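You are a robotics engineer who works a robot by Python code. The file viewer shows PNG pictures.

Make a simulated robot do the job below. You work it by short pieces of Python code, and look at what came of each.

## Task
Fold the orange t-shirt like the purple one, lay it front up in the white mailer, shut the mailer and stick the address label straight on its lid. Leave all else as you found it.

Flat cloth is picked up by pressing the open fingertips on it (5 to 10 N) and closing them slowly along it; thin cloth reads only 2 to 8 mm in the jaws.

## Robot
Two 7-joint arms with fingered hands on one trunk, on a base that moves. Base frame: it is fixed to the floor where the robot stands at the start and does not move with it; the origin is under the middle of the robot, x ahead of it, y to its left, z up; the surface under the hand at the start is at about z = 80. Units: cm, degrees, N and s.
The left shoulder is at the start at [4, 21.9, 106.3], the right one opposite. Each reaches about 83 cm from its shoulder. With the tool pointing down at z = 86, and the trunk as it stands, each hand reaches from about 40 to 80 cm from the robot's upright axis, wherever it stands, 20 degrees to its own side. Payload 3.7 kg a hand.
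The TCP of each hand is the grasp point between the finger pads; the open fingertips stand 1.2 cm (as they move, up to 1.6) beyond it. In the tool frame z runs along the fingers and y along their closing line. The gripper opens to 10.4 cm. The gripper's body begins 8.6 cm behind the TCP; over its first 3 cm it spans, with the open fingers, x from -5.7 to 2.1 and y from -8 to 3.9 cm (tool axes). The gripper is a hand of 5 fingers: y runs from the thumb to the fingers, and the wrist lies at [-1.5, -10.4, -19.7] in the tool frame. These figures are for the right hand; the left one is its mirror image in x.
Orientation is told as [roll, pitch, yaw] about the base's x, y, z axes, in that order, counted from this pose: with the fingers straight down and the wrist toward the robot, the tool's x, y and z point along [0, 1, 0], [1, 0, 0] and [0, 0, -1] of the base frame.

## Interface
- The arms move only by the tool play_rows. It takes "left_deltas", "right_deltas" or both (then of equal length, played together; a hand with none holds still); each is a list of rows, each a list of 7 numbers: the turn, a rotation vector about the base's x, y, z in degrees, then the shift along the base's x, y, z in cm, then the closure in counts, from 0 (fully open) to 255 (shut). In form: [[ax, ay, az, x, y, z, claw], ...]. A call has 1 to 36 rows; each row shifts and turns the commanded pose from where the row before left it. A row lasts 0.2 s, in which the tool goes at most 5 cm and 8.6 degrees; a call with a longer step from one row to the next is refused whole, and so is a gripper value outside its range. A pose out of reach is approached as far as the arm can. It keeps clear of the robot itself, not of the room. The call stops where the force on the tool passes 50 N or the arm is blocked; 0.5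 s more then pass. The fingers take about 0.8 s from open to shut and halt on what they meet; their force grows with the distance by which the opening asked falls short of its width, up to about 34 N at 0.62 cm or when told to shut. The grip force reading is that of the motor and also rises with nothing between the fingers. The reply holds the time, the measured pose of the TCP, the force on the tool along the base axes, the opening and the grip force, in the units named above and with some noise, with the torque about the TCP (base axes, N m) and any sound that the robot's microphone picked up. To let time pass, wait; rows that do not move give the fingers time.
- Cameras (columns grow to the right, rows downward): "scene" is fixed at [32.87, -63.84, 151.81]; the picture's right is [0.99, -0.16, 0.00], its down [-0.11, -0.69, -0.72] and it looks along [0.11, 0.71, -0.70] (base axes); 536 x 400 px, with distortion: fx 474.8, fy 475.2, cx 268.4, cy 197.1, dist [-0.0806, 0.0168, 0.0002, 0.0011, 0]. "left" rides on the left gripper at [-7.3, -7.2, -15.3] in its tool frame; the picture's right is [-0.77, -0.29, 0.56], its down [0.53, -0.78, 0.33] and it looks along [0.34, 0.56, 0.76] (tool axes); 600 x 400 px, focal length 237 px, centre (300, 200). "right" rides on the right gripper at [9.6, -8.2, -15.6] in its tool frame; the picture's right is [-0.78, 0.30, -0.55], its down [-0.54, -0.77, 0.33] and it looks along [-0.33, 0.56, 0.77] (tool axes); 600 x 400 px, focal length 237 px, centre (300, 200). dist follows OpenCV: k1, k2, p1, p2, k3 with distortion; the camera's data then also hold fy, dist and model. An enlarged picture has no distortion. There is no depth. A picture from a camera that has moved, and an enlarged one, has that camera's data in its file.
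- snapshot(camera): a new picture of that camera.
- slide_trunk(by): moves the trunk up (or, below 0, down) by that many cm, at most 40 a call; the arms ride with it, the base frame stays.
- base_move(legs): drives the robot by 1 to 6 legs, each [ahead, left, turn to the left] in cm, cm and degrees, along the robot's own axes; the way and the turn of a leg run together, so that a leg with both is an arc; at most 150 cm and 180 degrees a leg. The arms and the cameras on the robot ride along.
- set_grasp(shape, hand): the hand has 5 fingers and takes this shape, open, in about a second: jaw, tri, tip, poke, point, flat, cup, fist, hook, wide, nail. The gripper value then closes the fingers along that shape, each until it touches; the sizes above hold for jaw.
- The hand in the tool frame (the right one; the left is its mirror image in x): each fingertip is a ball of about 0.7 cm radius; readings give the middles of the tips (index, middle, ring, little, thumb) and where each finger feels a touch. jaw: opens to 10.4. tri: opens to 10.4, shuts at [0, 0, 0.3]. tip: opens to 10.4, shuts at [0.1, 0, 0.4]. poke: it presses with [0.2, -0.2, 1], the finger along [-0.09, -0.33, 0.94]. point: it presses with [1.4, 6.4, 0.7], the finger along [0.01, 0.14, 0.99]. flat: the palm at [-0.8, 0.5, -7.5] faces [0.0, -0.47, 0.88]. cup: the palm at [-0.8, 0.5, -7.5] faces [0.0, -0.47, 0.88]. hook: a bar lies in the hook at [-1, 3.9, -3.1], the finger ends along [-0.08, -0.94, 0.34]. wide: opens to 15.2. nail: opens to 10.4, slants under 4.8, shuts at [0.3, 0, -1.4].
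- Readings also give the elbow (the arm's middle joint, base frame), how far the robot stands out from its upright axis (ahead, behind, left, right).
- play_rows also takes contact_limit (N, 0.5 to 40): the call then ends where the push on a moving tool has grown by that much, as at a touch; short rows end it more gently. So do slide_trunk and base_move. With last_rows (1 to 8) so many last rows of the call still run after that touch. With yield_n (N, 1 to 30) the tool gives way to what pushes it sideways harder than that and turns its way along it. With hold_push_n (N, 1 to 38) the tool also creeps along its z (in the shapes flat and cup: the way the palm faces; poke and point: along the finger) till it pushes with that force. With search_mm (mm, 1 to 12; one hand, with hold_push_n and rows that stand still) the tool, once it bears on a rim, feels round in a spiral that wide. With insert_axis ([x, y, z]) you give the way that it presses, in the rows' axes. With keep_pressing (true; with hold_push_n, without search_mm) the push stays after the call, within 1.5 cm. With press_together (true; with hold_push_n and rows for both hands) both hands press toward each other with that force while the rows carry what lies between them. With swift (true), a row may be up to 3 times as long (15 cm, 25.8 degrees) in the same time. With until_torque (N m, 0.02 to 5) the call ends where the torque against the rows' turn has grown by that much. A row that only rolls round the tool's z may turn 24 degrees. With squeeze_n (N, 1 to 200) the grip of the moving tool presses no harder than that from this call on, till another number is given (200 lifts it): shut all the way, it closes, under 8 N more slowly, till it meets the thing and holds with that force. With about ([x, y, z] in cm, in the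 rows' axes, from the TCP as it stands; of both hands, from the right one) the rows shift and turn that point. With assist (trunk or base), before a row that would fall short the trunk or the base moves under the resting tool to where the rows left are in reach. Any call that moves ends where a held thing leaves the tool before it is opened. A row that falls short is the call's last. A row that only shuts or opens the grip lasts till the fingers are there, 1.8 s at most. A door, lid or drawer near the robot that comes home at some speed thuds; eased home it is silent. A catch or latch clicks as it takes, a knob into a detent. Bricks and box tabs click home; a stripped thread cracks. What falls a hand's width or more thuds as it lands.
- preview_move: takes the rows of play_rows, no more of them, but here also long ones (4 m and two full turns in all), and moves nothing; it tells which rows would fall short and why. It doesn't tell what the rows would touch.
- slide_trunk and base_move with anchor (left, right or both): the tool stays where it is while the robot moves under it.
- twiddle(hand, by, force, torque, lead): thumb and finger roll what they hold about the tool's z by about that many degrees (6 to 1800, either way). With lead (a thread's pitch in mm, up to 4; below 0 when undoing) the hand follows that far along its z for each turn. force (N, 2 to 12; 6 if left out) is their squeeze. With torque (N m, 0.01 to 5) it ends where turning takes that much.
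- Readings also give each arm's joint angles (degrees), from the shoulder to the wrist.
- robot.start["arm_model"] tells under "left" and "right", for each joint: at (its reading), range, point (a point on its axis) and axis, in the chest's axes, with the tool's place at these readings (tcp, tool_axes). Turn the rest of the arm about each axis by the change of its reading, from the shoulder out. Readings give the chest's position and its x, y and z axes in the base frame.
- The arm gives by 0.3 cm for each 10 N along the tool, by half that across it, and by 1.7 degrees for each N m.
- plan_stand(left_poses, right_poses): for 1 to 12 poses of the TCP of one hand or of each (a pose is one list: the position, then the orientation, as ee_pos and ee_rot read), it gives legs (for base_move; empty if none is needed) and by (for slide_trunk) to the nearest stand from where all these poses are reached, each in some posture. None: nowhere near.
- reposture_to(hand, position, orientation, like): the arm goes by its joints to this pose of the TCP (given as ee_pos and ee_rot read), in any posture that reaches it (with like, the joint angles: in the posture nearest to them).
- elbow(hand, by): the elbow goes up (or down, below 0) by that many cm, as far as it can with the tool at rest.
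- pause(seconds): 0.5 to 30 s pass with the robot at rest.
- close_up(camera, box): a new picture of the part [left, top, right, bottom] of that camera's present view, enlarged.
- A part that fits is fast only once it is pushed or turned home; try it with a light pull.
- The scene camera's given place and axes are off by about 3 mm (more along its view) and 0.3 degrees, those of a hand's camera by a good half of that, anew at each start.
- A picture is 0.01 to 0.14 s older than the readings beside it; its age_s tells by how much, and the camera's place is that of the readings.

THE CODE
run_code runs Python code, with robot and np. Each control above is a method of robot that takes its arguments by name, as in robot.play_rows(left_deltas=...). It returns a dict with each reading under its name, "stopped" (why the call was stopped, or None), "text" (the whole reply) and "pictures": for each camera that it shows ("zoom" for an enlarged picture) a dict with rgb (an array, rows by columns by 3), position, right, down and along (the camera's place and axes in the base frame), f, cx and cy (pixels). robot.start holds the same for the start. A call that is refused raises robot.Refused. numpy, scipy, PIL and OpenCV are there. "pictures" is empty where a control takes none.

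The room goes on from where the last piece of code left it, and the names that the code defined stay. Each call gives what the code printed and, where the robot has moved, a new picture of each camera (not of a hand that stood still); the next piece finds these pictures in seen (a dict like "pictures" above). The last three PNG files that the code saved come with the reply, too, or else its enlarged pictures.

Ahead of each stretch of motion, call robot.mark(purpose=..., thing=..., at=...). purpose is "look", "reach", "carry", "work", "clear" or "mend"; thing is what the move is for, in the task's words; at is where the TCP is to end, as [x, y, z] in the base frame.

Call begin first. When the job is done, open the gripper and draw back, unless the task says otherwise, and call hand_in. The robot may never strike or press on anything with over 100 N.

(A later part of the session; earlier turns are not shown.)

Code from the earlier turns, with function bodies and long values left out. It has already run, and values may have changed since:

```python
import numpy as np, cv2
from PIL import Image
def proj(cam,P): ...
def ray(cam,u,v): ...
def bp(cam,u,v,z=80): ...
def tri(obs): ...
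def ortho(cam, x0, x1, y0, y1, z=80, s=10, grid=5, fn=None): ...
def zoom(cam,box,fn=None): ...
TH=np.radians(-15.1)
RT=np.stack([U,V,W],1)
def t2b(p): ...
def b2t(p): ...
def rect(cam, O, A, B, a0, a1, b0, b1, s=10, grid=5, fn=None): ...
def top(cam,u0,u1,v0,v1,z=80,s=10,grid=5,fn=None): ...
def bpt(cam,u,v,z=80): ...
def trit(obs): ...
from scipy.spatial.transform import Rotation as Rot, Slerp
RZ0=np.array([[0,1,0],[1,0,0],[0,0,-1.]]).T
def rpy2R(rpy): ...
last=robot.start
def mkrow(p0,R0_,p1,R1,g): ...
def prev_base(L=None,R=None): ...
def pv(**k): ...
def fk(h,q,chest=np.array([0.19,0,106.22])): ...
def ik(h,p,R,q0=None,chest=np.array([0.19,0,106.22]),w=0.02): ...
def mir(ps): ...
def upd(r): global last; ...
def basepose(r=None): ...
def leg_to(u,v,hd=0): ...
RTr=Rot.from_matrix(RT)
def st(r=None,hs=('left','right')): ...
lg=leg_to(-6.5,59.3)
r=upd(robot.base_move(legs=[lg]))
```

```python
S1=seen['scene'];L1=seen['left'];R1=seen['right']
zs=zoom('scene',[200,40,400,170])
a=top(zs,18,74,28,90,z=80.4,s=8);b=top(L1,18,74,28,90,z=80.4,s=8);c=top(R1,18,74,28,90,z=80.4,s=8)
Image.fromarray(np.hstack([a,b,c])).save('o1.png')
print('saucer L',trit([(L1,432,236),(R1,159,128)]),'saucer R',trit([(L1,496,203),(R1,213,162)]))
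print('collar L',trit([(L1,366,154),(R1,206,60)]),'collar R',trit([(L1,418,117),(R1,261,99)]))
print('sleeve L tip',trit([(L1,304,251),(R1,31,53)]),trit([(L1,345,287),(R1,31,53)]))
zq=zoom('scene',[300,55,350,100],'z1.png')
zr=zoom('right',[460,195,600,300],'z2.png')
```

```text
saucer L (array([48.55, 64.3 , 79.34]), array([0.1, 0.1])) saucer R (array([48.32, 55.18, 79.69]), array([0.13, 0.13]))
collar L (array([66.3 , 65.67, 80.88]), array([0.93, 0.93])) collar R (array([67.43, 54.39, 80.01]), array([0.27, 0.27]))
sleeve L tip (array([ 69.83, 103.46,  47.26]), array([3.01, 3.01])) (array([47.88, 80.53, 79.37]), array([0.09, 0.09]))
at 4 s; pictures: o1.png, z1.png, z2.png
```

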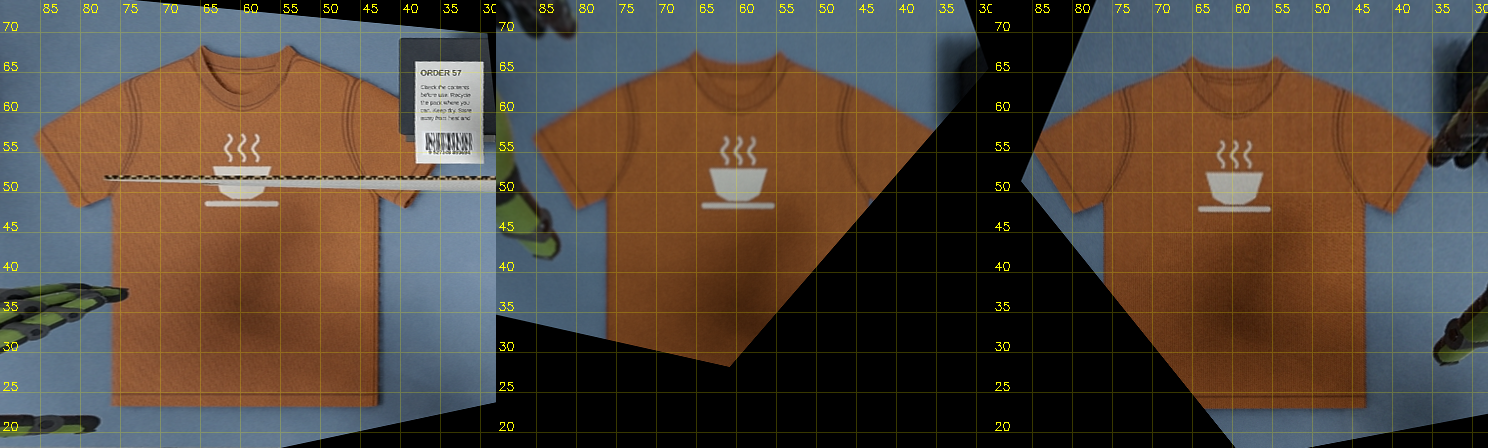

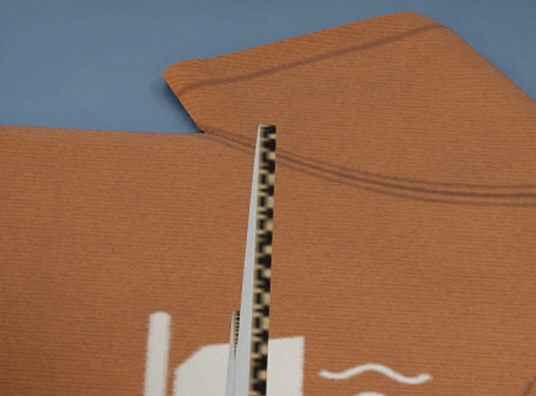

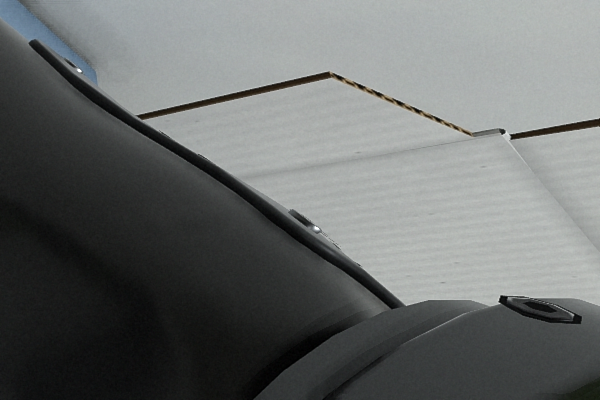

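```python
from scipy.interpolate import PchipInterpolator
from scipy.spatial.transform import RotationSpline
G={'left':0,'right':0}
def cur(h,r=None):
    r=r or last
    return b2t(r[h+'_ee_pos']), RTr.inv()*rpy2R(r[h+'_ee_rot'])
def toR(o): return o if isinstance(o,Rot) else rpy2R(o)
def trow(p0,Ra,p1,Rb,g):
    return list(map(float,t2b((Rb*Ra.inv()).as_rotvec(degrees=True))))+list(map(float,t2b(np.array(p1)-p0)))+[float(g)]
def pvt(L=None,R=None,show=True):
    kw={}
    for h,ps in(('left',L),('right',R)):
        if ps is None: continue
        p0,Ra=cur(h);rows=[]
        for q in ps:
            Rb=toR(q[1]);rows.append(trow(p0,Ra,q[0],Rb,G[h]));p0=np.array(q[0],float);Ra=Rb
        kw[h+'_deltas']=rows
    r=robot.preview_move(**kw)
    t='\n'.join(l for l in r['text'].split('\n') if 'fingertips' not in l)
    if show: print(t);print('--')
    return t
def build(L=None,R=None,v=4.0,w=7.0,ease=True,nmin=1,start=None):
    """waypoints (pos, rpy|Rot, grip) in table frame; both hands in step"""
    hs={h:ps for h,ps in(('left',L),('right',R)) if ps is not None}
    K={}
    for h,ps in hs.items():
        p0,Ra=(start or {}).get(h) or cur(h);P=[p0];Rs=[Ra];g=[G[h]]
        for q in ps:
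            P.append(np.array(q[0],float) if q[0] is not None else P[-1]);Rs.append(toR(q[1]) if q[1] is not None else Rs[-1]);g.append(q[2] if len(q)>2 and q[2] is not None else g[-1])
        K[h]=(np.array(P),Rot.concatenate(Rs),np.array(g,float))
    n=len(next(iter(K.values()))[0])
    seg=np.array([max([0.05]+[max(np.linalg.norm(P[i+1]-P[i])/v,np.degrees((Rs[i+1]*Rs[i].inv()).magnitude())/w) for P,Rs,g in K.values()]) for i in range(n-1)])
    T=np.r_[0,np.cumsum(seg)];N=max(nmin,int(np.ceil(T[-1]+(1.5 if ease and T[-1]>2 else 0))))
    while True:
        wts=np.ones(N)
        if ease and N>=4: wts[0]=0.45;wts[-1]=0.35;wts[1]=0.9;wts[-2]=0.8
        ts=np.clip(np.r_[0,np.cumsum(wts)]/wts.sum()*T[-1],0,T[-1])
        out={};ok=True
        for h,(P,Rs,g) in K.items():
            pp=PchipInterpolator(T,P)(ts);rr=Slerp(T,Rs)(ts);gg=np.interp(ts,T,g)
            rows=[trow(pp[i],rr[i],pp[i+1],rr[i+1],round(gg[i+1])) for i in range(N)]
            a=np.array(rows)
            if np.linalg.norm(a[:,3:6],axis=1).max()>4.9 or np.linalg.norm(a[:,:3],axis=1).max()>8.5: ok=False
            out[h+'_deltas']=rows
        if ok: return out
        N+=1
def play(rows,quiet=False,**kw):
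    n=len(next(iter(rows.values())))
    for i in range(0,n,36):
        r=upd(robot.play_rows(**{k:x[i:i+36] for k,x in rows.items()},**kw))
        for k,x in rows.items(): G[k[:-7]]=x[min(i+35,n-1)][6]
        if r['stopped']: break
    if not quiet: st(hs=[k[:-7] for k in rows])
    return r
def chk(rows):
    r=robot.preview_move(**{k:x[:36] for k,x in rows.items()})
    t='\n'.join(l for l in r['text'].split('\n') if 'fingertips' not in l)
    return ('every row is in reach' in t),t
def go(L=None,R=None,v=4.0,w=7.0,ease=True,nmin=1,check=True,**kw):
    rows=build(L,R,v,w,ease,nmin)
    if check:
        ok,t=chk(rows)
        if not ok: print('NOT MOVED:',t);raise RuntimeError('preview')
    return play(rows,**kw)
def mark(pu,th,at): robot.mark(purpose=pu,thing=th,at=list(map(float,t2b(at))))
VC=59.6
def mirT(ps,vc=None):
    vc=VC if vc is None else vc
    return [([q[0][0],2*vc-q[0][1],q[0][2]],[-q[1][0],q[1][1],-q[1][2]])+tuple(q[2:]) for q in ps]
for yaw in (50,65):
  for hu,hp,hy in ((24,-60,80),(22,-60,90),(24,-40,70)):
    Rp=[([28,45,88],[0,0,yaw]),([26,45.3,81],[0,0,yaw]),([28,45.3,100],[0,-20,yaw+10]),([hu,45.3,125],[0,hp,hy]),([40,45.3,111],[0,-45,60]),([55,45.3,96],[0,-35,35]),([68,45.3,82],[0,-25,15])]
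    print(yaw,hu,hp,hy);pvt(L=mirT(Rp),R=Rp)
```

```text
50 24 -60 80
left hand would fall short: row 2, 3 (row 2: joint 4 at its end (1 is at the shoulder); short by 2.5 cm and 0.0 degrees; another posture of the arm reaches the last pose; with assist the robot looks for a place from which the rows are in reach)
--
50 22 -60 90
left hand would fall short: row 2, 3 (row 2: joint 4 at its end (1 is at the shoulder); short by 2.5 cm and 0.0 degrees; another posture of the arm reaches the last pose; with assist the robot looks for a place from which the rows are in reach)
--
50 24 -40 70
left hand would fall short: row 2, 3 (row 2: joint 4 at its end (1 is at the shoulder); short by 2.5 cm and 0.0 degrees; another posture of the arm reaches the last pose; with assist the robot looks for a place from which the rows are in reach)
--
65 24 -60 80
every row is in reach
--
65 22 -60 90
every row is in reach
--
65 24 -40 70
every row is in reach
--
at 4 s; pictures: scene
```

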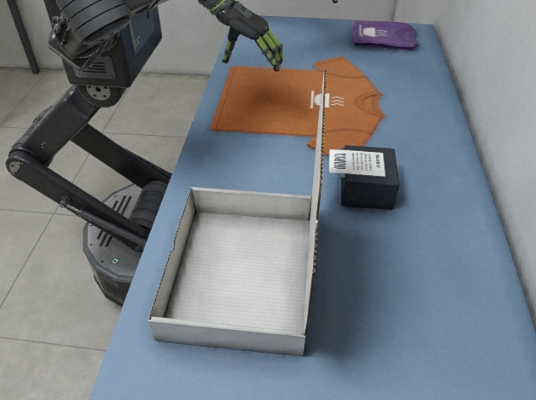

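```python
mark('reach','orange t-shirt hem corners',[25.3,45.5,81])
Rp=[([28.5,44.5,90],[0,0,50],120),([25.4,45.4,83.8],[0,0,66],160)]
Lp=[([31,74,91],[0,0,-50],120),([25.4,73.9,83.8],[0,0,-66],160)]
r=go(L=Lp,R=Rp)
print(r['left_fingertips'],r['right_fingertips'])
def tips(h,r=None):
    r=r or last;p0,Ra=cur(h,r)
    return p0+(Ra.as_matrix()@RZ0@np.array(r[h+'_fingertips']).T).T
print(tips('left'),tips('right'))
```

```text
t 7.0 stopped None base [-5.5 58.2 -1.1] chest z 106.2
left pos [25.41 74.06 83.84] rpy [ -0.1  -0.1 -66.1] F [ 0.7 -0.2  0.1] w 3.76 gf 0.1 q [ 46  72 -49 141  82 -62  -1]
right pos [25.3  45.52 83.93] rpy [-0.2 -0.1 65.9] F [-0.3  2.5 -2.2] w 3.78 gf 0.0 q [ 112   63 -121  140   80  -39   12]
[[-0.6, 2.59, 0.39], [1.11, 2.7, 0.4], [2.69, 2.77, 0.01], [4.13, 2.85, -1.23], [0.0, -2.64, 0.26]] [[0.56, 2.68, 0.44], [-1.08, 2.64, 0.41], [-2.72, 2.71, -0.06], [-4.33, 2.86, -1.16], [-0.01, -2.64, 0.28]]
[[25.91 71.44 83.46]
 [27.51 72.04 83.44]
 [28.99 72.61 83.83]
 [30.34 73.13 85.07]
 [24.34 76.47 83.58]] [[25.89 48.2  83.49]
 [27.37 47.49 83.53]
 [28.89 46.89 84.  ]
 [30.42 46.37 85.11]
 [24.24 43.11 83.65]]
at 7 s; pictures: scene, right, left
```

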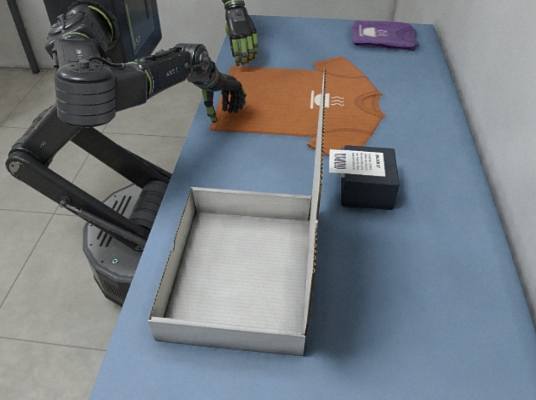

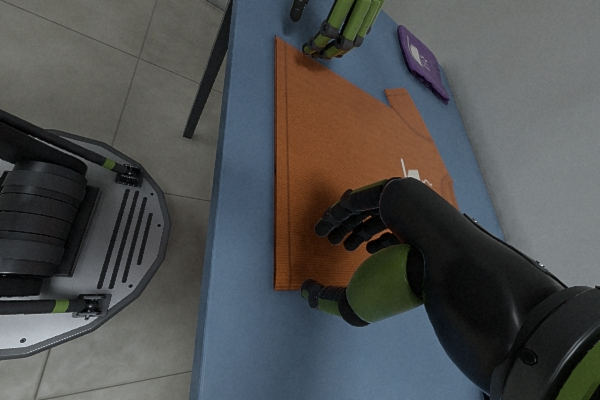

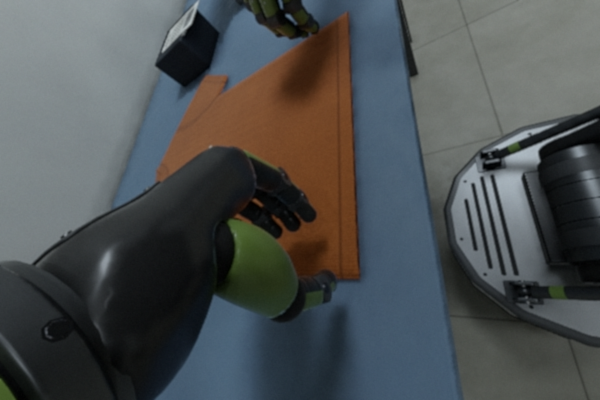

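```python
L2=seen['left'];R2=seen['right']
print('R corner',trit([(R2,275,290),(L2,348,13)]),bpt(R2,275,290,80.2))
print('L corner',trit([(R2,276,36),(L2,360,279)]),bpt(L2,360,279,80.2))
def mark_im(cam,pts,fn=None,col=(255,0,0),im=None):
    im=(cam['rgb'] if im is None else im).copy()
    for q in proj(cam,t2b(np.array(pts))): cv2.circle(im,(int(round(q[0])),int(round(q[1]))),2,col,-1)
    if fn: Image.fromarray(im).save(fn)
    return im
zpR=zoom('right',[375,15,490,110],'z1.png')
zR=zoom('right',[255,180,420,330]);zL=zoom('left',[230,170,395,320])
tr=tips('right');tl=tips('left')
a=mark_im(zR,tr);a=mark_im(zR,np.c_[tr[:,:2],np.full(5,80.3)],col=(0,255,255),im=a)
b=mark_im(zL,tl);b=mark_im(zL,np.c_[tl[:,:2],np.full(5,80.3)],col=(0,255,255),im=b)
Image.fromarray(np.hstack([b,a])).save('z2.png')
```

```text
R corner (array([23.23, 43.15, 79.86]), array([0.21, 0.21])) [22.8  43.15 80.2 ]
L corner (array([22.97, 76.21, 80.49]), array([0.13, 0.13])) [23.22 76.17 80.2 ]
at 7 s; pictures: z1.png, z2.png
```

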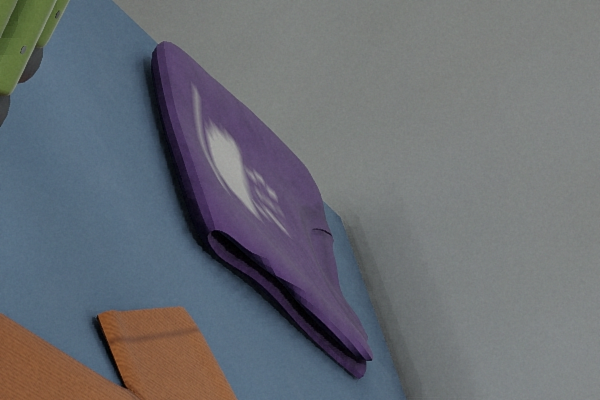

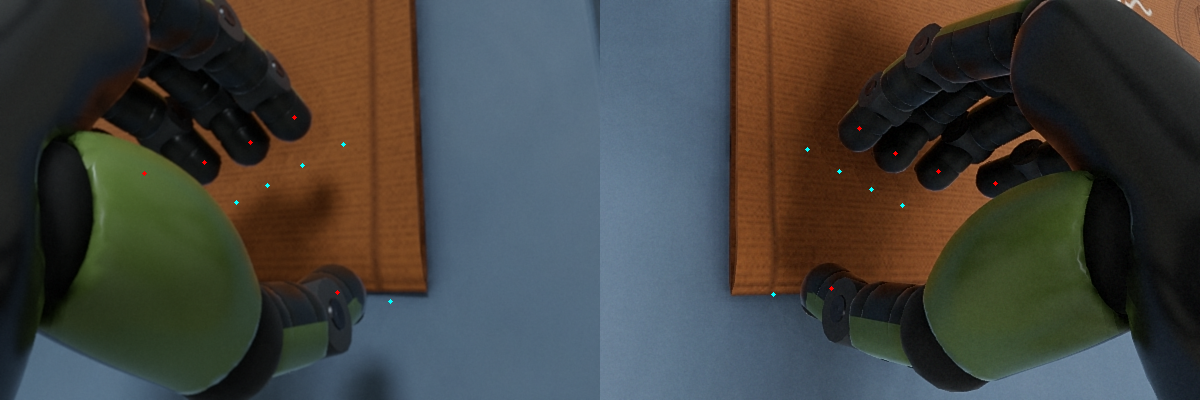

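```python
r=go(L=[([25.4,73.7,81.4],[0,-3,-66],160)],R=[([25.4,45.55,81.4],[0,-3,66],160)],v=1.2,contact_limit=3)
Z7=[0,0,0,0,0,0]
r=play({'left_deltas':[Z7+[160]]*3,'right_deltas':[Z7+[160]]*3},hold_push_n=7)
print(r['text'])
print(tips('left'),tips('right'))
```

```text
t 8.6 stopped None base [-5.5 58.2 -1.1] chest z 106.16
left pos [25.4  73.71 81.47] rpy [  0.   -2.6 -66. ] F [-0.5 -0.7  0. ] w 3.76 gf 0.0 q [ 41  73 -50 141  77 -55  -3]
right pos [25.43 45.55 81.41] rpy [ 0.1 -2.7 66. ] F [-0.3 -0.1 -0.1] w 3.78 gf 0.0 q [ 108   64 -124  139   73  -33   13]
t 9.7 stopped None base [-5.5 58.2 -1.1] chest z 106.17
left pos [25.36 73.68 81.07] rpy [  0.2  -2.8 -66. ] F [-0.9  1.   8.7] w 3.86 gf 0.0 q [ 40  73 -51 141  76 -54  -3]
right pos [25.38 45.59 81.28] rpy [ 0.  -2.7 66. ] F [-0.  -0.3  6.4] w 3.84 gf 0.1 q [ 107   64 -124  139   72  -33   13]
  > left_touch: [-, -, -, -, [-0.41, -3.07, 1.15]]
  > right_touch: [-, -, -, -, [0.37, -3.08, 1.12]]
clock: 9.7
left_ee_pos: [43.68, 64.53, 81.07]
left_ee_rot: [0.2, -2.8, -81.1]
left_force: [-0.6, 1.2, 8.7]
left_mean force: [-0.49, 0.54, 4.5]
left_torque: [0.18, 0.01, 0.03]
left_gripper_width: 3.86
left_grasp_force: 0.0
left_shape: jaw
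left_fingertips: [[-0.6, 2.59, 0.39], [1.12, 2.57, 0.38], [2.69, 2.77, 0.01], [4.13, 2.85, -1.23], [0.0, -2.8, 0.32]]
left_touch: [-, -, -, -, [-0.41, -3.07, 1.15]]
left_joint angles: [39.9, 72.9, -50.8, 140.7, 75.9, -54.3, -2.8]
left_elbow: [35.81, 104.31, 98.8]
right_ee_pos: [36.38, 37.4, 81.28]
right_ee_rot: [0.0, -2.7, 50.9]
right_force: [-0.1, -0.3, 6.4]
right_mean force: [-0.29, -0.62, 5.94]
right_torque: [-0.14, 0.11, -0.02]
right_gripper_width: 3.84
right_grasp_force: 0.1
right_shape: jaw
right_fingertips: [[0.56, 2.68, 0.44], [-1.17, 2.62, 0.37], [-2.72, 2.71, -0.06], [-4.33, 2.86, -1.16], [-0.01, -2.64, 0.28]]
right_touch: [-, -, -, -, [0.37, -3.08, 1.12]]
right_joint angles: [107.3, 63.6, -124.2, 139.2, 72.2, -33.0, 12.9]
right_elbow: [14.2, 5.0, 109.81]
left joints allow a turn about the tool's z of: [210.0, -10.0]
right joints allow a turn about the tool's z of: [10.0, 0.0]
trunk travel left (down, up): [-30.0, 17.1]
robot x, y, heading: [9.91, 57.65, -16.2]
stands out: [39.0, 40.0, 59.0, 56.0]
chest position: [9.72, 58.05, 106.17]
chest axes: [[0.9591, -0.283, 0.0006], [0.283, 0.9591, -0.0002], [-0.0006, 0.0003, 1.0]]
[[25.87 71.06 80.8 ]
 [27.44 71.78 80.82]
 [28.94 72.25 81.2 ]
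 [30.26 72.81 82.45]
 [24.23 76.22 80.61]] [[25.97 48.28 80.97]
 [27.52 47.52 81.03]
 [28.97 46.95 81.47]
 [30.48 46.38 82.57]
 [24.32 43.18 80.88]]
at 10 s; pictures: scene, right, left
```

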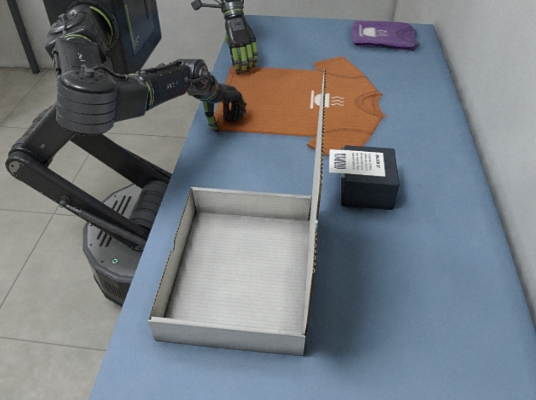

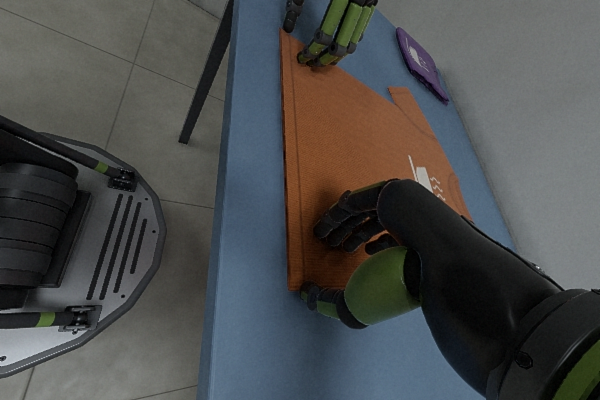

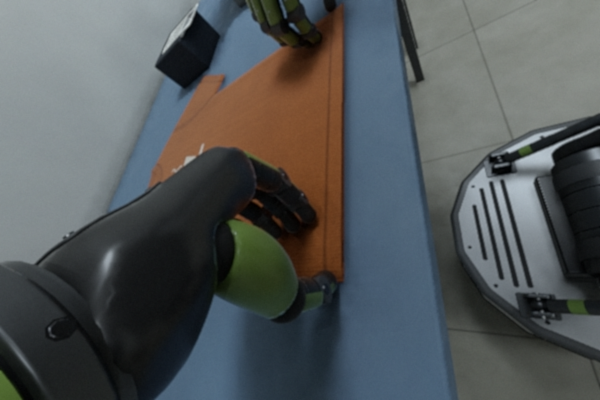

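```python
def relrow(h,dpitch=0,d=(0,0,0),g=None,droll=0):
    # turn about the tool's own x (pitch) / y (roll), shift in table frame
    p0,Ra=cur(h)
    rv=Ra.apply([droll,dpitch,0])
    return list(map(float,t2b(rv)))+list(map(float,t2b(d)))+[float(G[h] if g is None else g)]
r=play({h+'_deltas':[relrow(h,1.1,(0,0,-0.04))]*2+[Z7+[160]] for h in('left','right')},hold_push_n=7)
print(tips('left'),tips('right'))
zR=zoom('right',[265,190,400,330]);zL=zoom('left',[235,170,370,310])
Image.fromarray(np.hstack([zL['rgb'],zR['rgb']])).save('z2.png')
```

```text
t 10.8 stopped None base [-5.5 58.2 -1.1] chest z 106.17
left pos [25.37 73.63 81.02] rpy [  0.1  -1.2 -66. ] F [-0.5  0.6  8.5] w 3.91 gf 0.0 q [ 41  71 -51 140  76 -57  -2]
right pos [25.41 45.62 81.24] rpy [-0.1 -1.1 66.1] F [ 0.  -0.1  6.5] w 3.69 gf 0.0 q [ 108   62 -124  139   73  -34   14]
  > left_touch: [-, -, -, -, [-0.41, -3.04, 1.14]]
  > right_touch: [-, -, -, -, [0.39, -3.21, 1.17]]
[[25.88 71.02 80.68]
 [27.45 71.73 80.7 ]
 [28.96 72.2  81.07]
 [30.29 72.73 82.32]
 [24.24 76.18 80.64]] [[25.99 48.3  80.85]
 [27.55 47.54 80.92]
 [29.   46.99 81.36]
 [30.52 46.46 82.46]
 [24.36 43.2  80.91]]
at 11 s; pictures: scene, z2.png
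```

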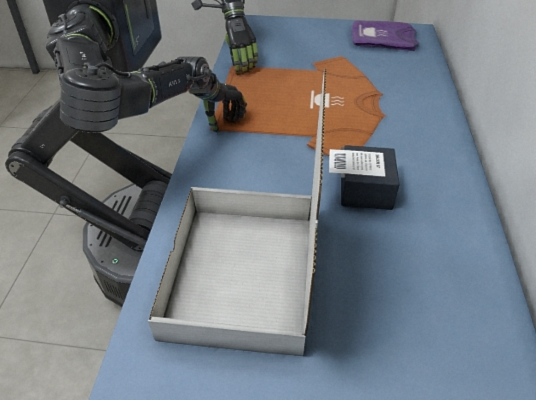

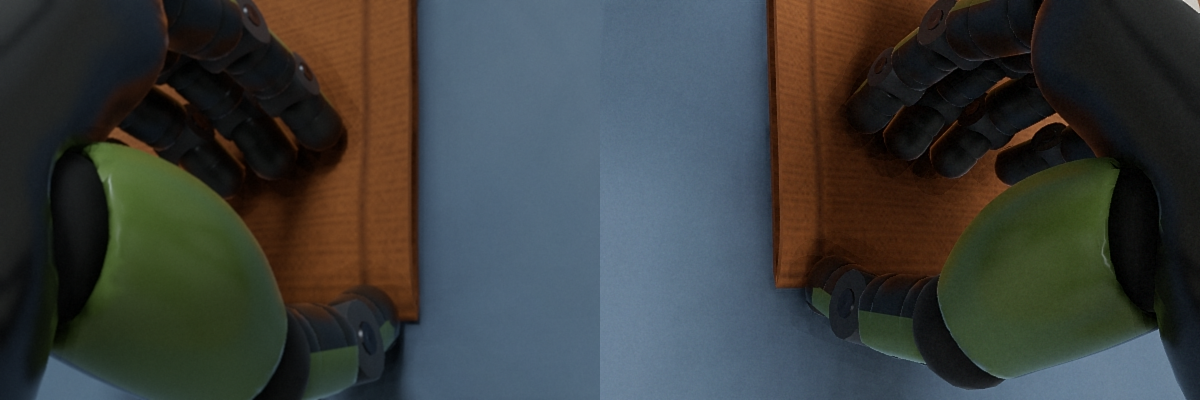

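```python
def cop(h,r=None):
    r=r or last;p0,Ra=cur(h,r);M=Ra.as_matrix()@RZ0
    F=M.T@b2t(r[h+'_force']);T=M.T@b2t(r[h+'_torque'])*100
    # contact at tool z=1.1
    y=(T[0]+1.1*F[1])/F[2];x=(1.1*F[0]-T[1])/F[2]
    return np.round([x,y],2),F.round(1),T.round(1)
print(cop('left'),cop('right'))
```

```text
(array([0.51, 0.03]), array([-0.2, -0.6, -8.5]), array([ 0.4,  4.2, -2.9])) (array([-0.12, -0.9 ]), array([-0.1,  0. , -6.5]), array([ 5.8, -0.8,  1. ]))
at 11 s; pictures: none, as the robot has not moved
```

```python
n=9
gs=np.linspace(160,255,n+1)[1:].round()
rows={'left_deltas':[[0,0,0]+list(map(float,t2b([0,-1.3/n,0])))+[float(g)] for g in gs]+[Z7+[255]],
      'right_deltas':[[0,0,0]+list(map(float,t2b([0,1.3/n,0])))+[float(g)] for g in gs]+[Z7+[255]]}
r=play(rows,hold_push_n=7)
print(r['left_fingertips'],r['right_fingertips'])
def handzoom(fn='z2.png',big=0):
    zR=zoom('right',[245-big,170-big,405+big,330+big]);zL=zoom('left',[215-big,160-big,375+big,320+big])
    Image.fromarray(np.hstack([zL['rgb'],zR['rgb']])).save(fn);return zL,zR
_=handzoom()
```

```text
t 13.3 stopped None base [-5.4 58.2 -1.1] chest z 106.17
left pos [25.36 72.3  81.03] rpy [  0.1  -1.  -66.1] F [0.4 0.6 8.3] w 0.4 gf 33.7 q [ 42  68 -52 141  73 -60   2]
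right pos [25.48 46.98 81.2 ] rpy [ 0.  -1.1 66. ] F [ 0.2 -0.7  8.7] w 0.78 gf 34.5 q [ 106   59 -122  139   69  -35   19]
[[-0.62, 1.08, 0.36], [1.13, 0.32, -0.07], [2.72, 0.43, 0.03], [4.31, 0.63, -1.23], [-0.08, 0.34, -0.13]] [[1.52, 1.05, 0.41], [-0.94, 1.28, 0.41], [-2.73, 0.82, -0.01], [-4.33, 0.94, -1.14], [0.48, 0.1, -0.26]]
at 13 s; pictures: scene, right, left, z2.png
```

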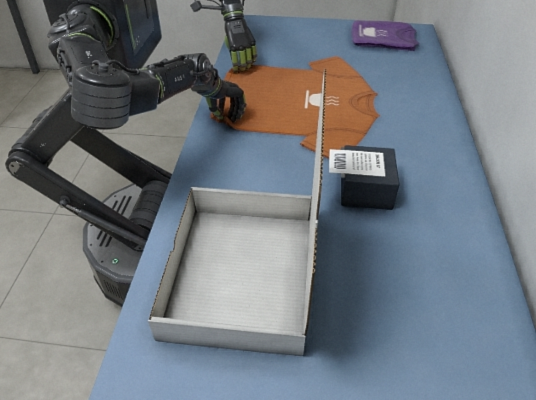

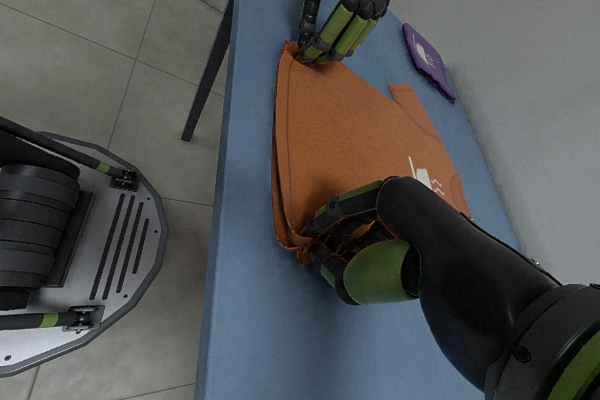

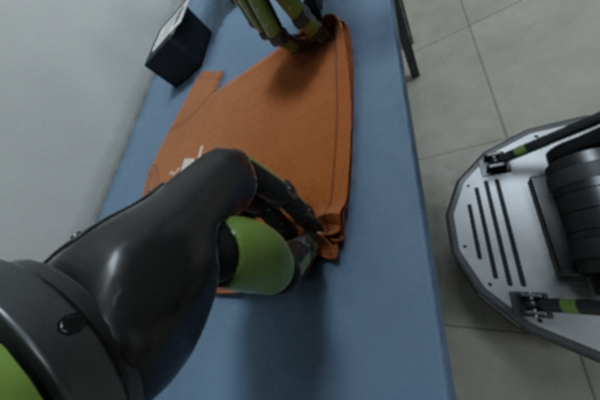

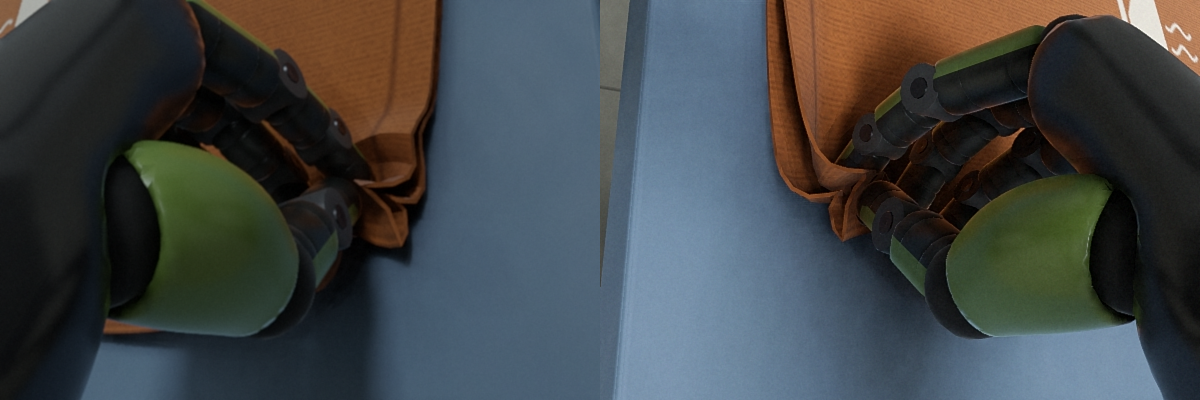

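```python
mark('work','orange t-shirt, turn face down',[23.5,47,125])
Rp=[([26.5,47.0,88],[0,-5,68]),([27,47.0,102],[0,-25,75]),([25,47.0,116],[0,-48,82]),([23.5,47.0,125],[0,-60,85])]
r=go(L=mirT(Rp,59.65),R=Rp,v=3.0)
zs=zoom('scene',[150,0,400,185],'z1.png')
```

```text
t 17.3 stopped None base [-5.5 58.2 -1.1] chest z 106.21
left pos [ 23.54  72.35 124.63] rpy [ -0.6 -59.6 -84.4] F [ 0.2  0.1 -0.4] w 0.0 gf 34.2 q [ 63  63  -9 120 144 -52 -17]
right pos [ 23.52  46.85 124.76] rpy [  0.4 -59.9  84.8] F [-0.9  2.  -2.2] w 0.23 gf 34.1 q [ 88  71 -45 120 164 -40 -37]
at 18 s; pictures: scene, right, left, z1.png
```

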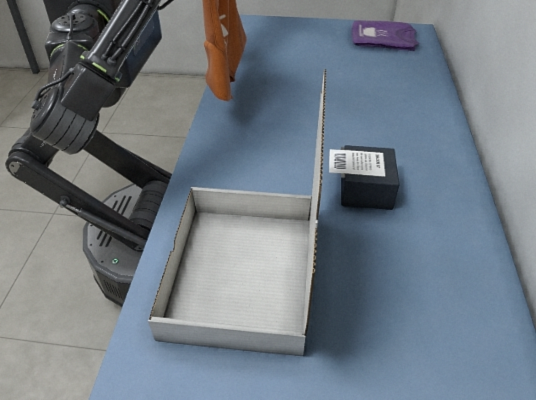

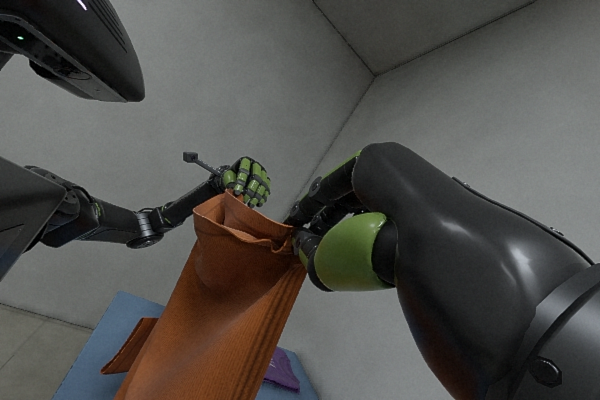

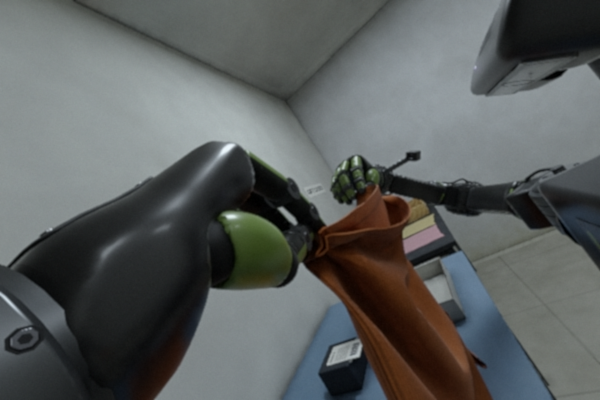

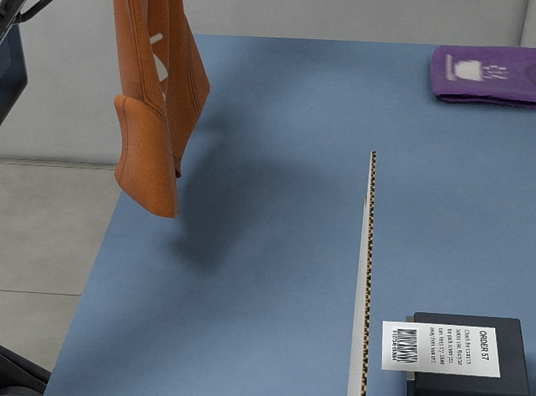

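```python
zR=zoom('right',[170,160,330,280]);zL=zoom('left',[280,160,440,280])
Image.fromarray(np.hstack([zL['rgb'],zR['rgb']])).save('z2.png')
print(last['left_fingertips'],last['right_fingertips'])
rect(zs,[24,0,0],[0,0,1],[0,1,0],76,115,28,92,s=10,fn='o1.png');
```

```text
[[-0.81, 0.88, 0.39], [1.13, -0.21, -0.1], [2.68, 0.04, 0.01], [4.28, 0.29, -1.19], [0.01, 0.99, -0.33]] [[0.7, 1.14, 0.48], [-1.31, 1.13, 0.49], [-2.69, 0.42, -0.06], [-4.24, 0.57, -1.22], [-0.16, 0.59, -0.34]]
at 22 s; pictures: z2.png, o1.png
```

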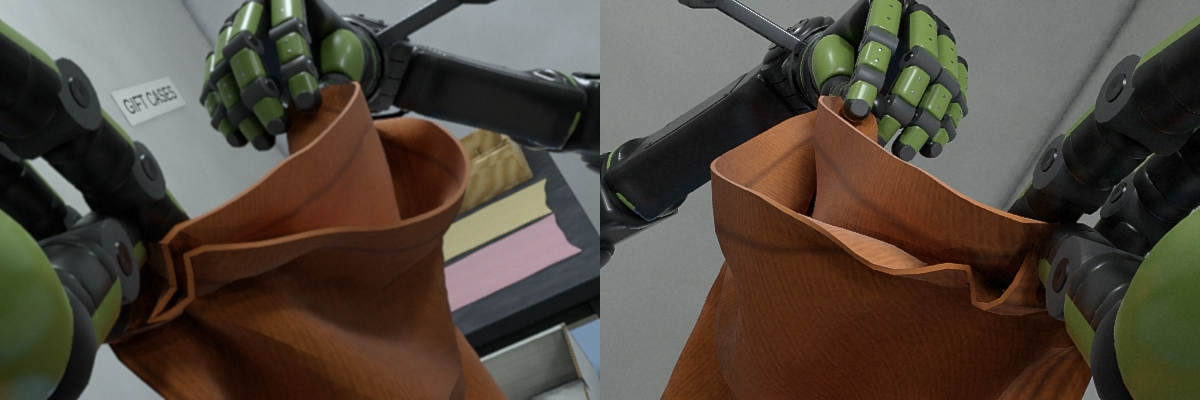

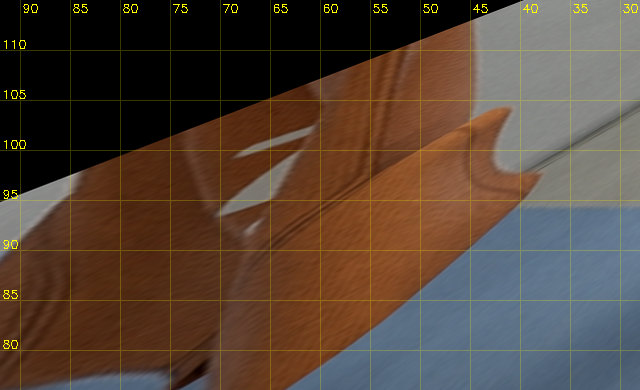

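```python
mark('work','orange t-shirt, lay face down',[67,46.3,82])
Rp=[([28,46.6,122.5],[0,-58,83]),([40,46.3,110.5],[0,-50,74]),([54,46.3,96.5],[0,-38,62]),([63,46.3,87],[0,-29,54]),([67,46.3,82.3],[0,-25,50])]
r=go(L=mirT(Rp,59.65),R=Rp,v=3.0)
zs=zoom('scene',[190,30,410,180],'z1.png');top(zs,15,80,28,92,z=80.3,s=10,fn='o1.png');
```

```text
t 27.9 stopped None base [-5.5 58.2 -1.1] chest z 106.28
left pos [66.9  73.03 82.28] rpy [ -0.1 -25.2 -50.2] F [-0.8  0.1  0.2] w 0.0 gf 34.1 q [ 67  22 -44  38  99 -51 -60]
right pos [66.93 46.39 82.25] rpy [ -0.  -24.7  50.1] F [-0.6  0.4  0. ] w 0.21 gf 33.9 q [ 72  17 -58  33 110 -47 -62]
at 28 s; pictures: scene, right, left, z1.png, o1.png
```

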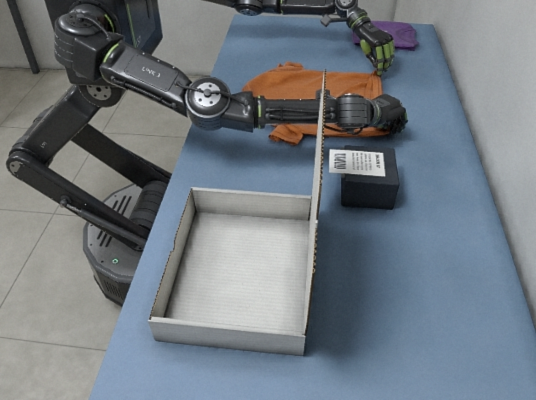

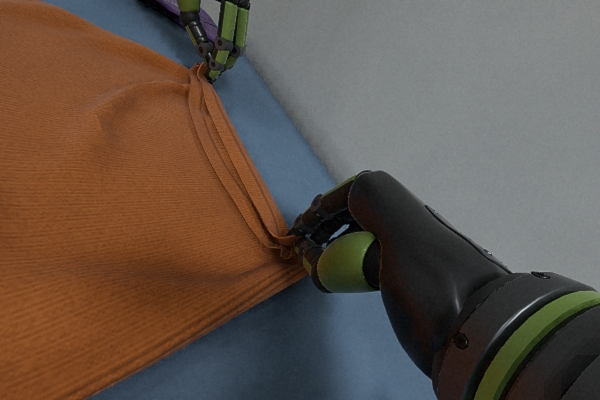

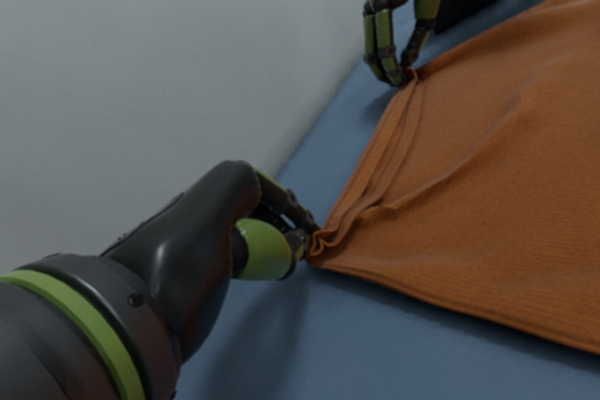

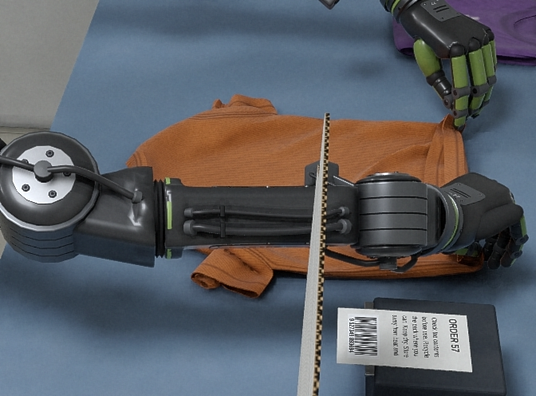

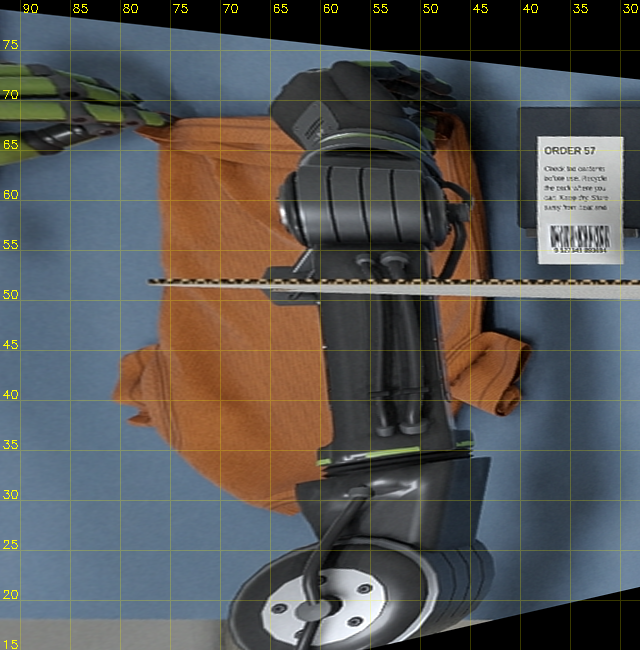

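```python
z1=zoom('scene',[235,50,325,117],'z1.png')
z2=zoom('scene',[245,100,335,167],'z2.png')
```

```text
at 28 s; pictures: z1.png, z2.png
```

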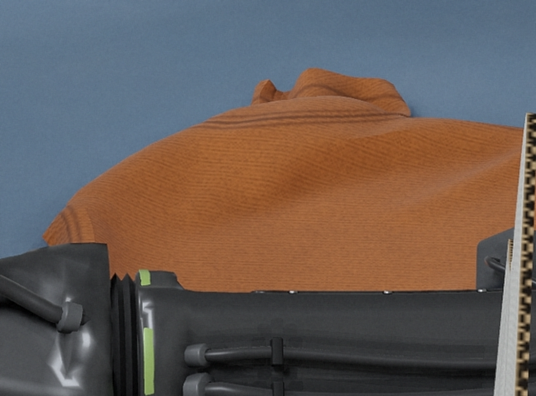

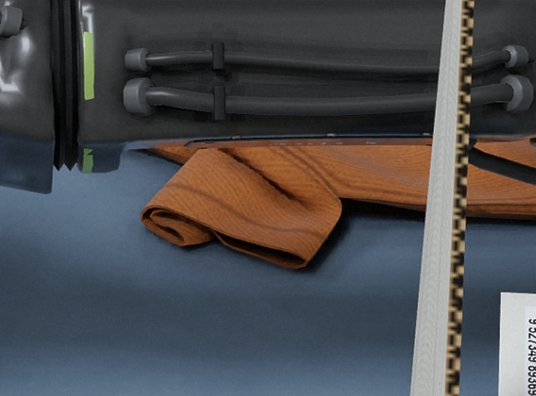

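```python
mark('clear','orange t-shirt',[62,75,92])
Rp=[([67.6,46.0,81.9],[0,-25,50],215),([68.5,45.0,82.2],[0,-25,50],130),([67.5,44.5,88],[0,-22,45],130)]
Lp=mirT(Rp,59.65)
r=go(L=Lp[:2],R=Rp[:2],v=1.0,nmin=4,ease=False)
r=go(L=[Lp[2],([63,75.5,93],[0,-12,-25],140),([62,76,95],[0,-8,-15],150)],R=[Rp[2],([52,48,97],[0,-10,48],140),([38,54,100],[0,0,50],150)])
zs=zoom('scene',[190,30,410,180],'z1.png');top(zs,15,80,28,92,z=80.3,s=10,fn='o1.png');
```

```text
NOT MOVED: right hand would fall short: row 4 (row 4: the arm is stretched; short by 0.5 cm and 0.0 degrees; the last pose is in reach with the trunk moved by -5.0 cm; with assist the robot looks for a place from which the rows are in reach)
Traceback (most recent call last):
  File "code25", line 5, in <module>
    r=go(L=Lp[:2],R=Rp[:2],v=1.0,nmin=4,ease=False)
  File "code14", line 64, in go
    if not ok: print('NOT MOVED:',t);raise RuntimeError('preview')
                                     ^^^^^^^^^^^^^^^^^^^^^^^^^^^^^
RuntimeError: preview
at 28 s; pictures: scene
```

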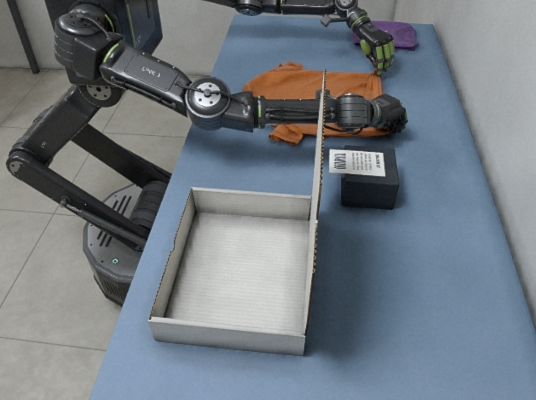

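```python
Rp=[([67.5,46.0,82.0],[0,-26,46],215),([68.2,45.2,82.3],[0,-27,42],130),([67,45,88],[0,-24,40],130)]
Lp=mirT(Rp,59.65)
r=go(L=Lp[:2],R=Rp[:2],v=1.0,nmin=4,ease=False)
r=go(L=[Lp[2],([63,75.5,93],[0,-12,-25],140),([62,76,95],[0,-8,-15],150)],R=[Rp[2],([52,48,97],[0,-10,45],140),([38,54,100],[0,0,50],150)])
zs=zoom('scene',[190,30,410,180],'z1.png');top(zs,15,80,28,92,z=80.3,s=10,fn='o1.png');
```

```text
t 29.3 stopped None base [-5.4 58.2 -1.1] chest z 106.29
left pos [68.14 74.09 82.36] rpy [  0.1 -26.9 -41.8] F [-0.6 -0.3 -0.5] w 4.85 gf 0.0 q [ 64  24 -46  45  94 -42 -49]
right pos [68.28 45.26 82.84] rpy [ -0.1 -27.2  42.2] F [0.1 1.4 7.7] w 5.62 gf 0.1 q [ 70  20 -60  39 106 -38 -52]
t 33.0 stopped None base [-5.5 58.2 -1.1] chest z 106.27
left pos [62.09 75.95 94.97] rpy [ -0.1  -8.3 -15.1] F [-0.9  0.1 -0.4] w 4.45 gf 0.1 q [ 83  34 -64  74  60 -67  23]
right pos [37.97 53.86 99.36] rpy [-0.2  0.3 49.8] F [ 0.2 -1.   0.6] w 4.37 gf 0.1 q [103  38 -80 112  90 -69  26]
at 33 s; pictures: scene, right, left, z1.png, o1.png
```

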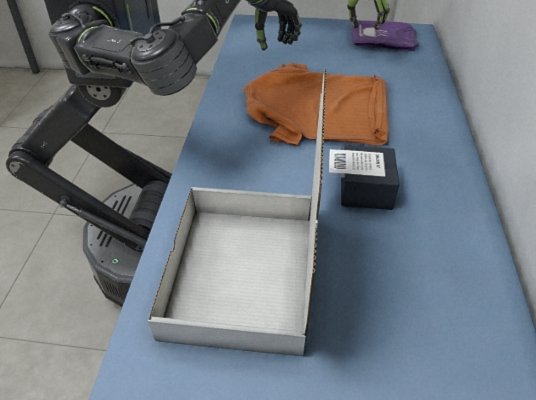

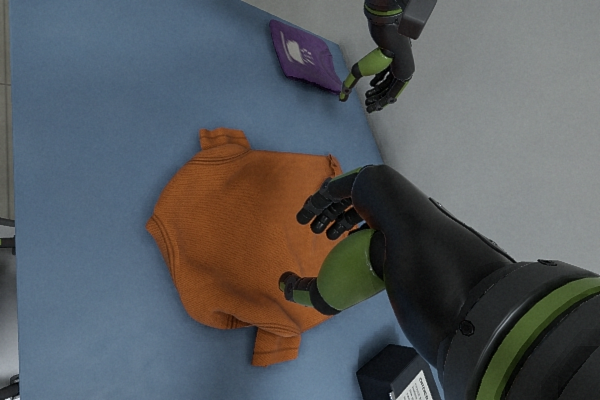

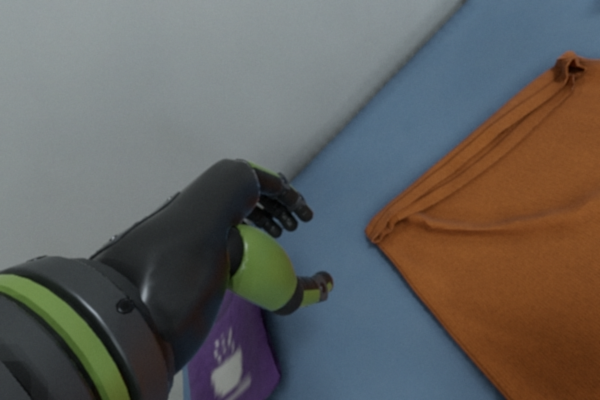

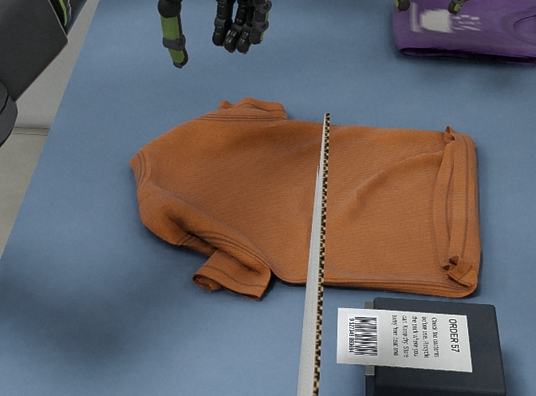

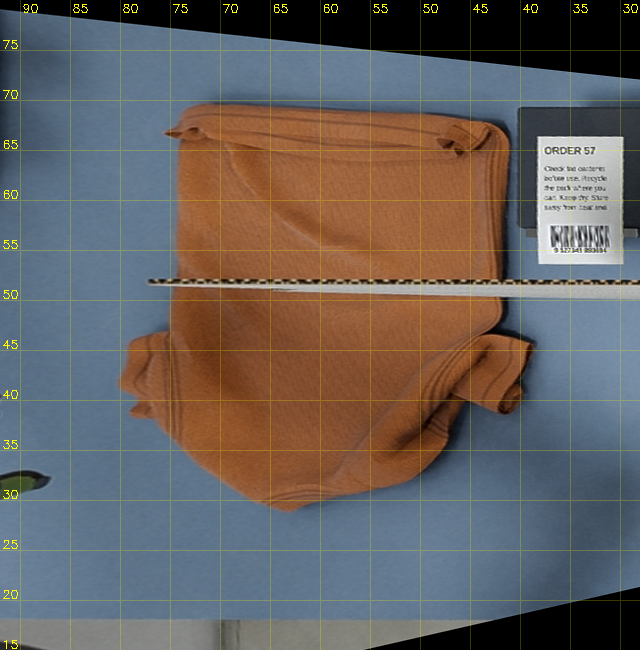

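```python
S3=seen['scene'];R3=seen['right'];L3=seen['left']
za=zoom('right',[130,110,340,250],'z1.png')
zb_=zoom('right',[130,235,340,375],'z2.png')
zc=zoom('scene',[235,85,325,152],'z3.png')
```

```text
at 33 s; pictures: z1.png, z2.png, z3.png
```

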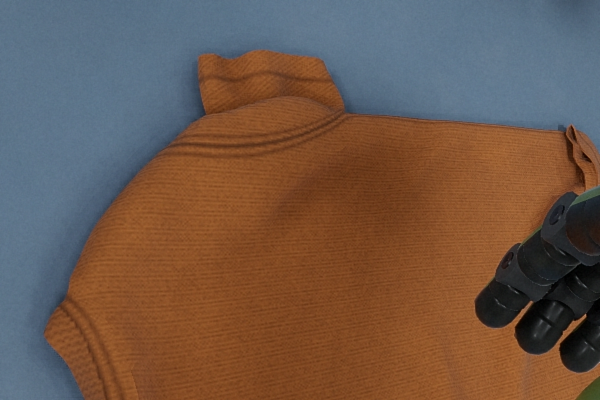

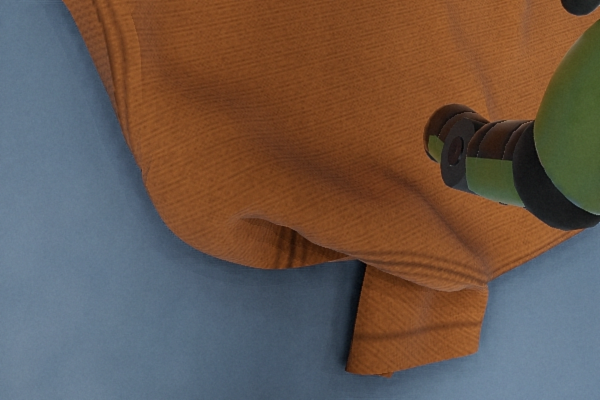

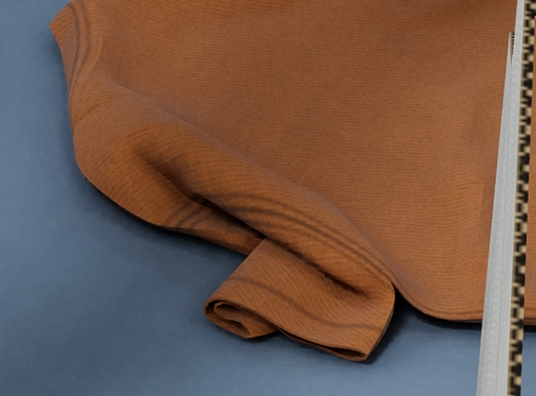

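```python
zd=zoom('right',[110,100,400,380])
top(zd,22,62,35,85,z=80.5,s=16,fn='o1.png')
ze=zoom('left',[350,30,600,260],'z1.png')
top(ze,55,76,38,80,z=80.6,s=20,fn='o2.png');
```

```text
at 33 s; pictures: o1.png, z1.png, o2.png
```

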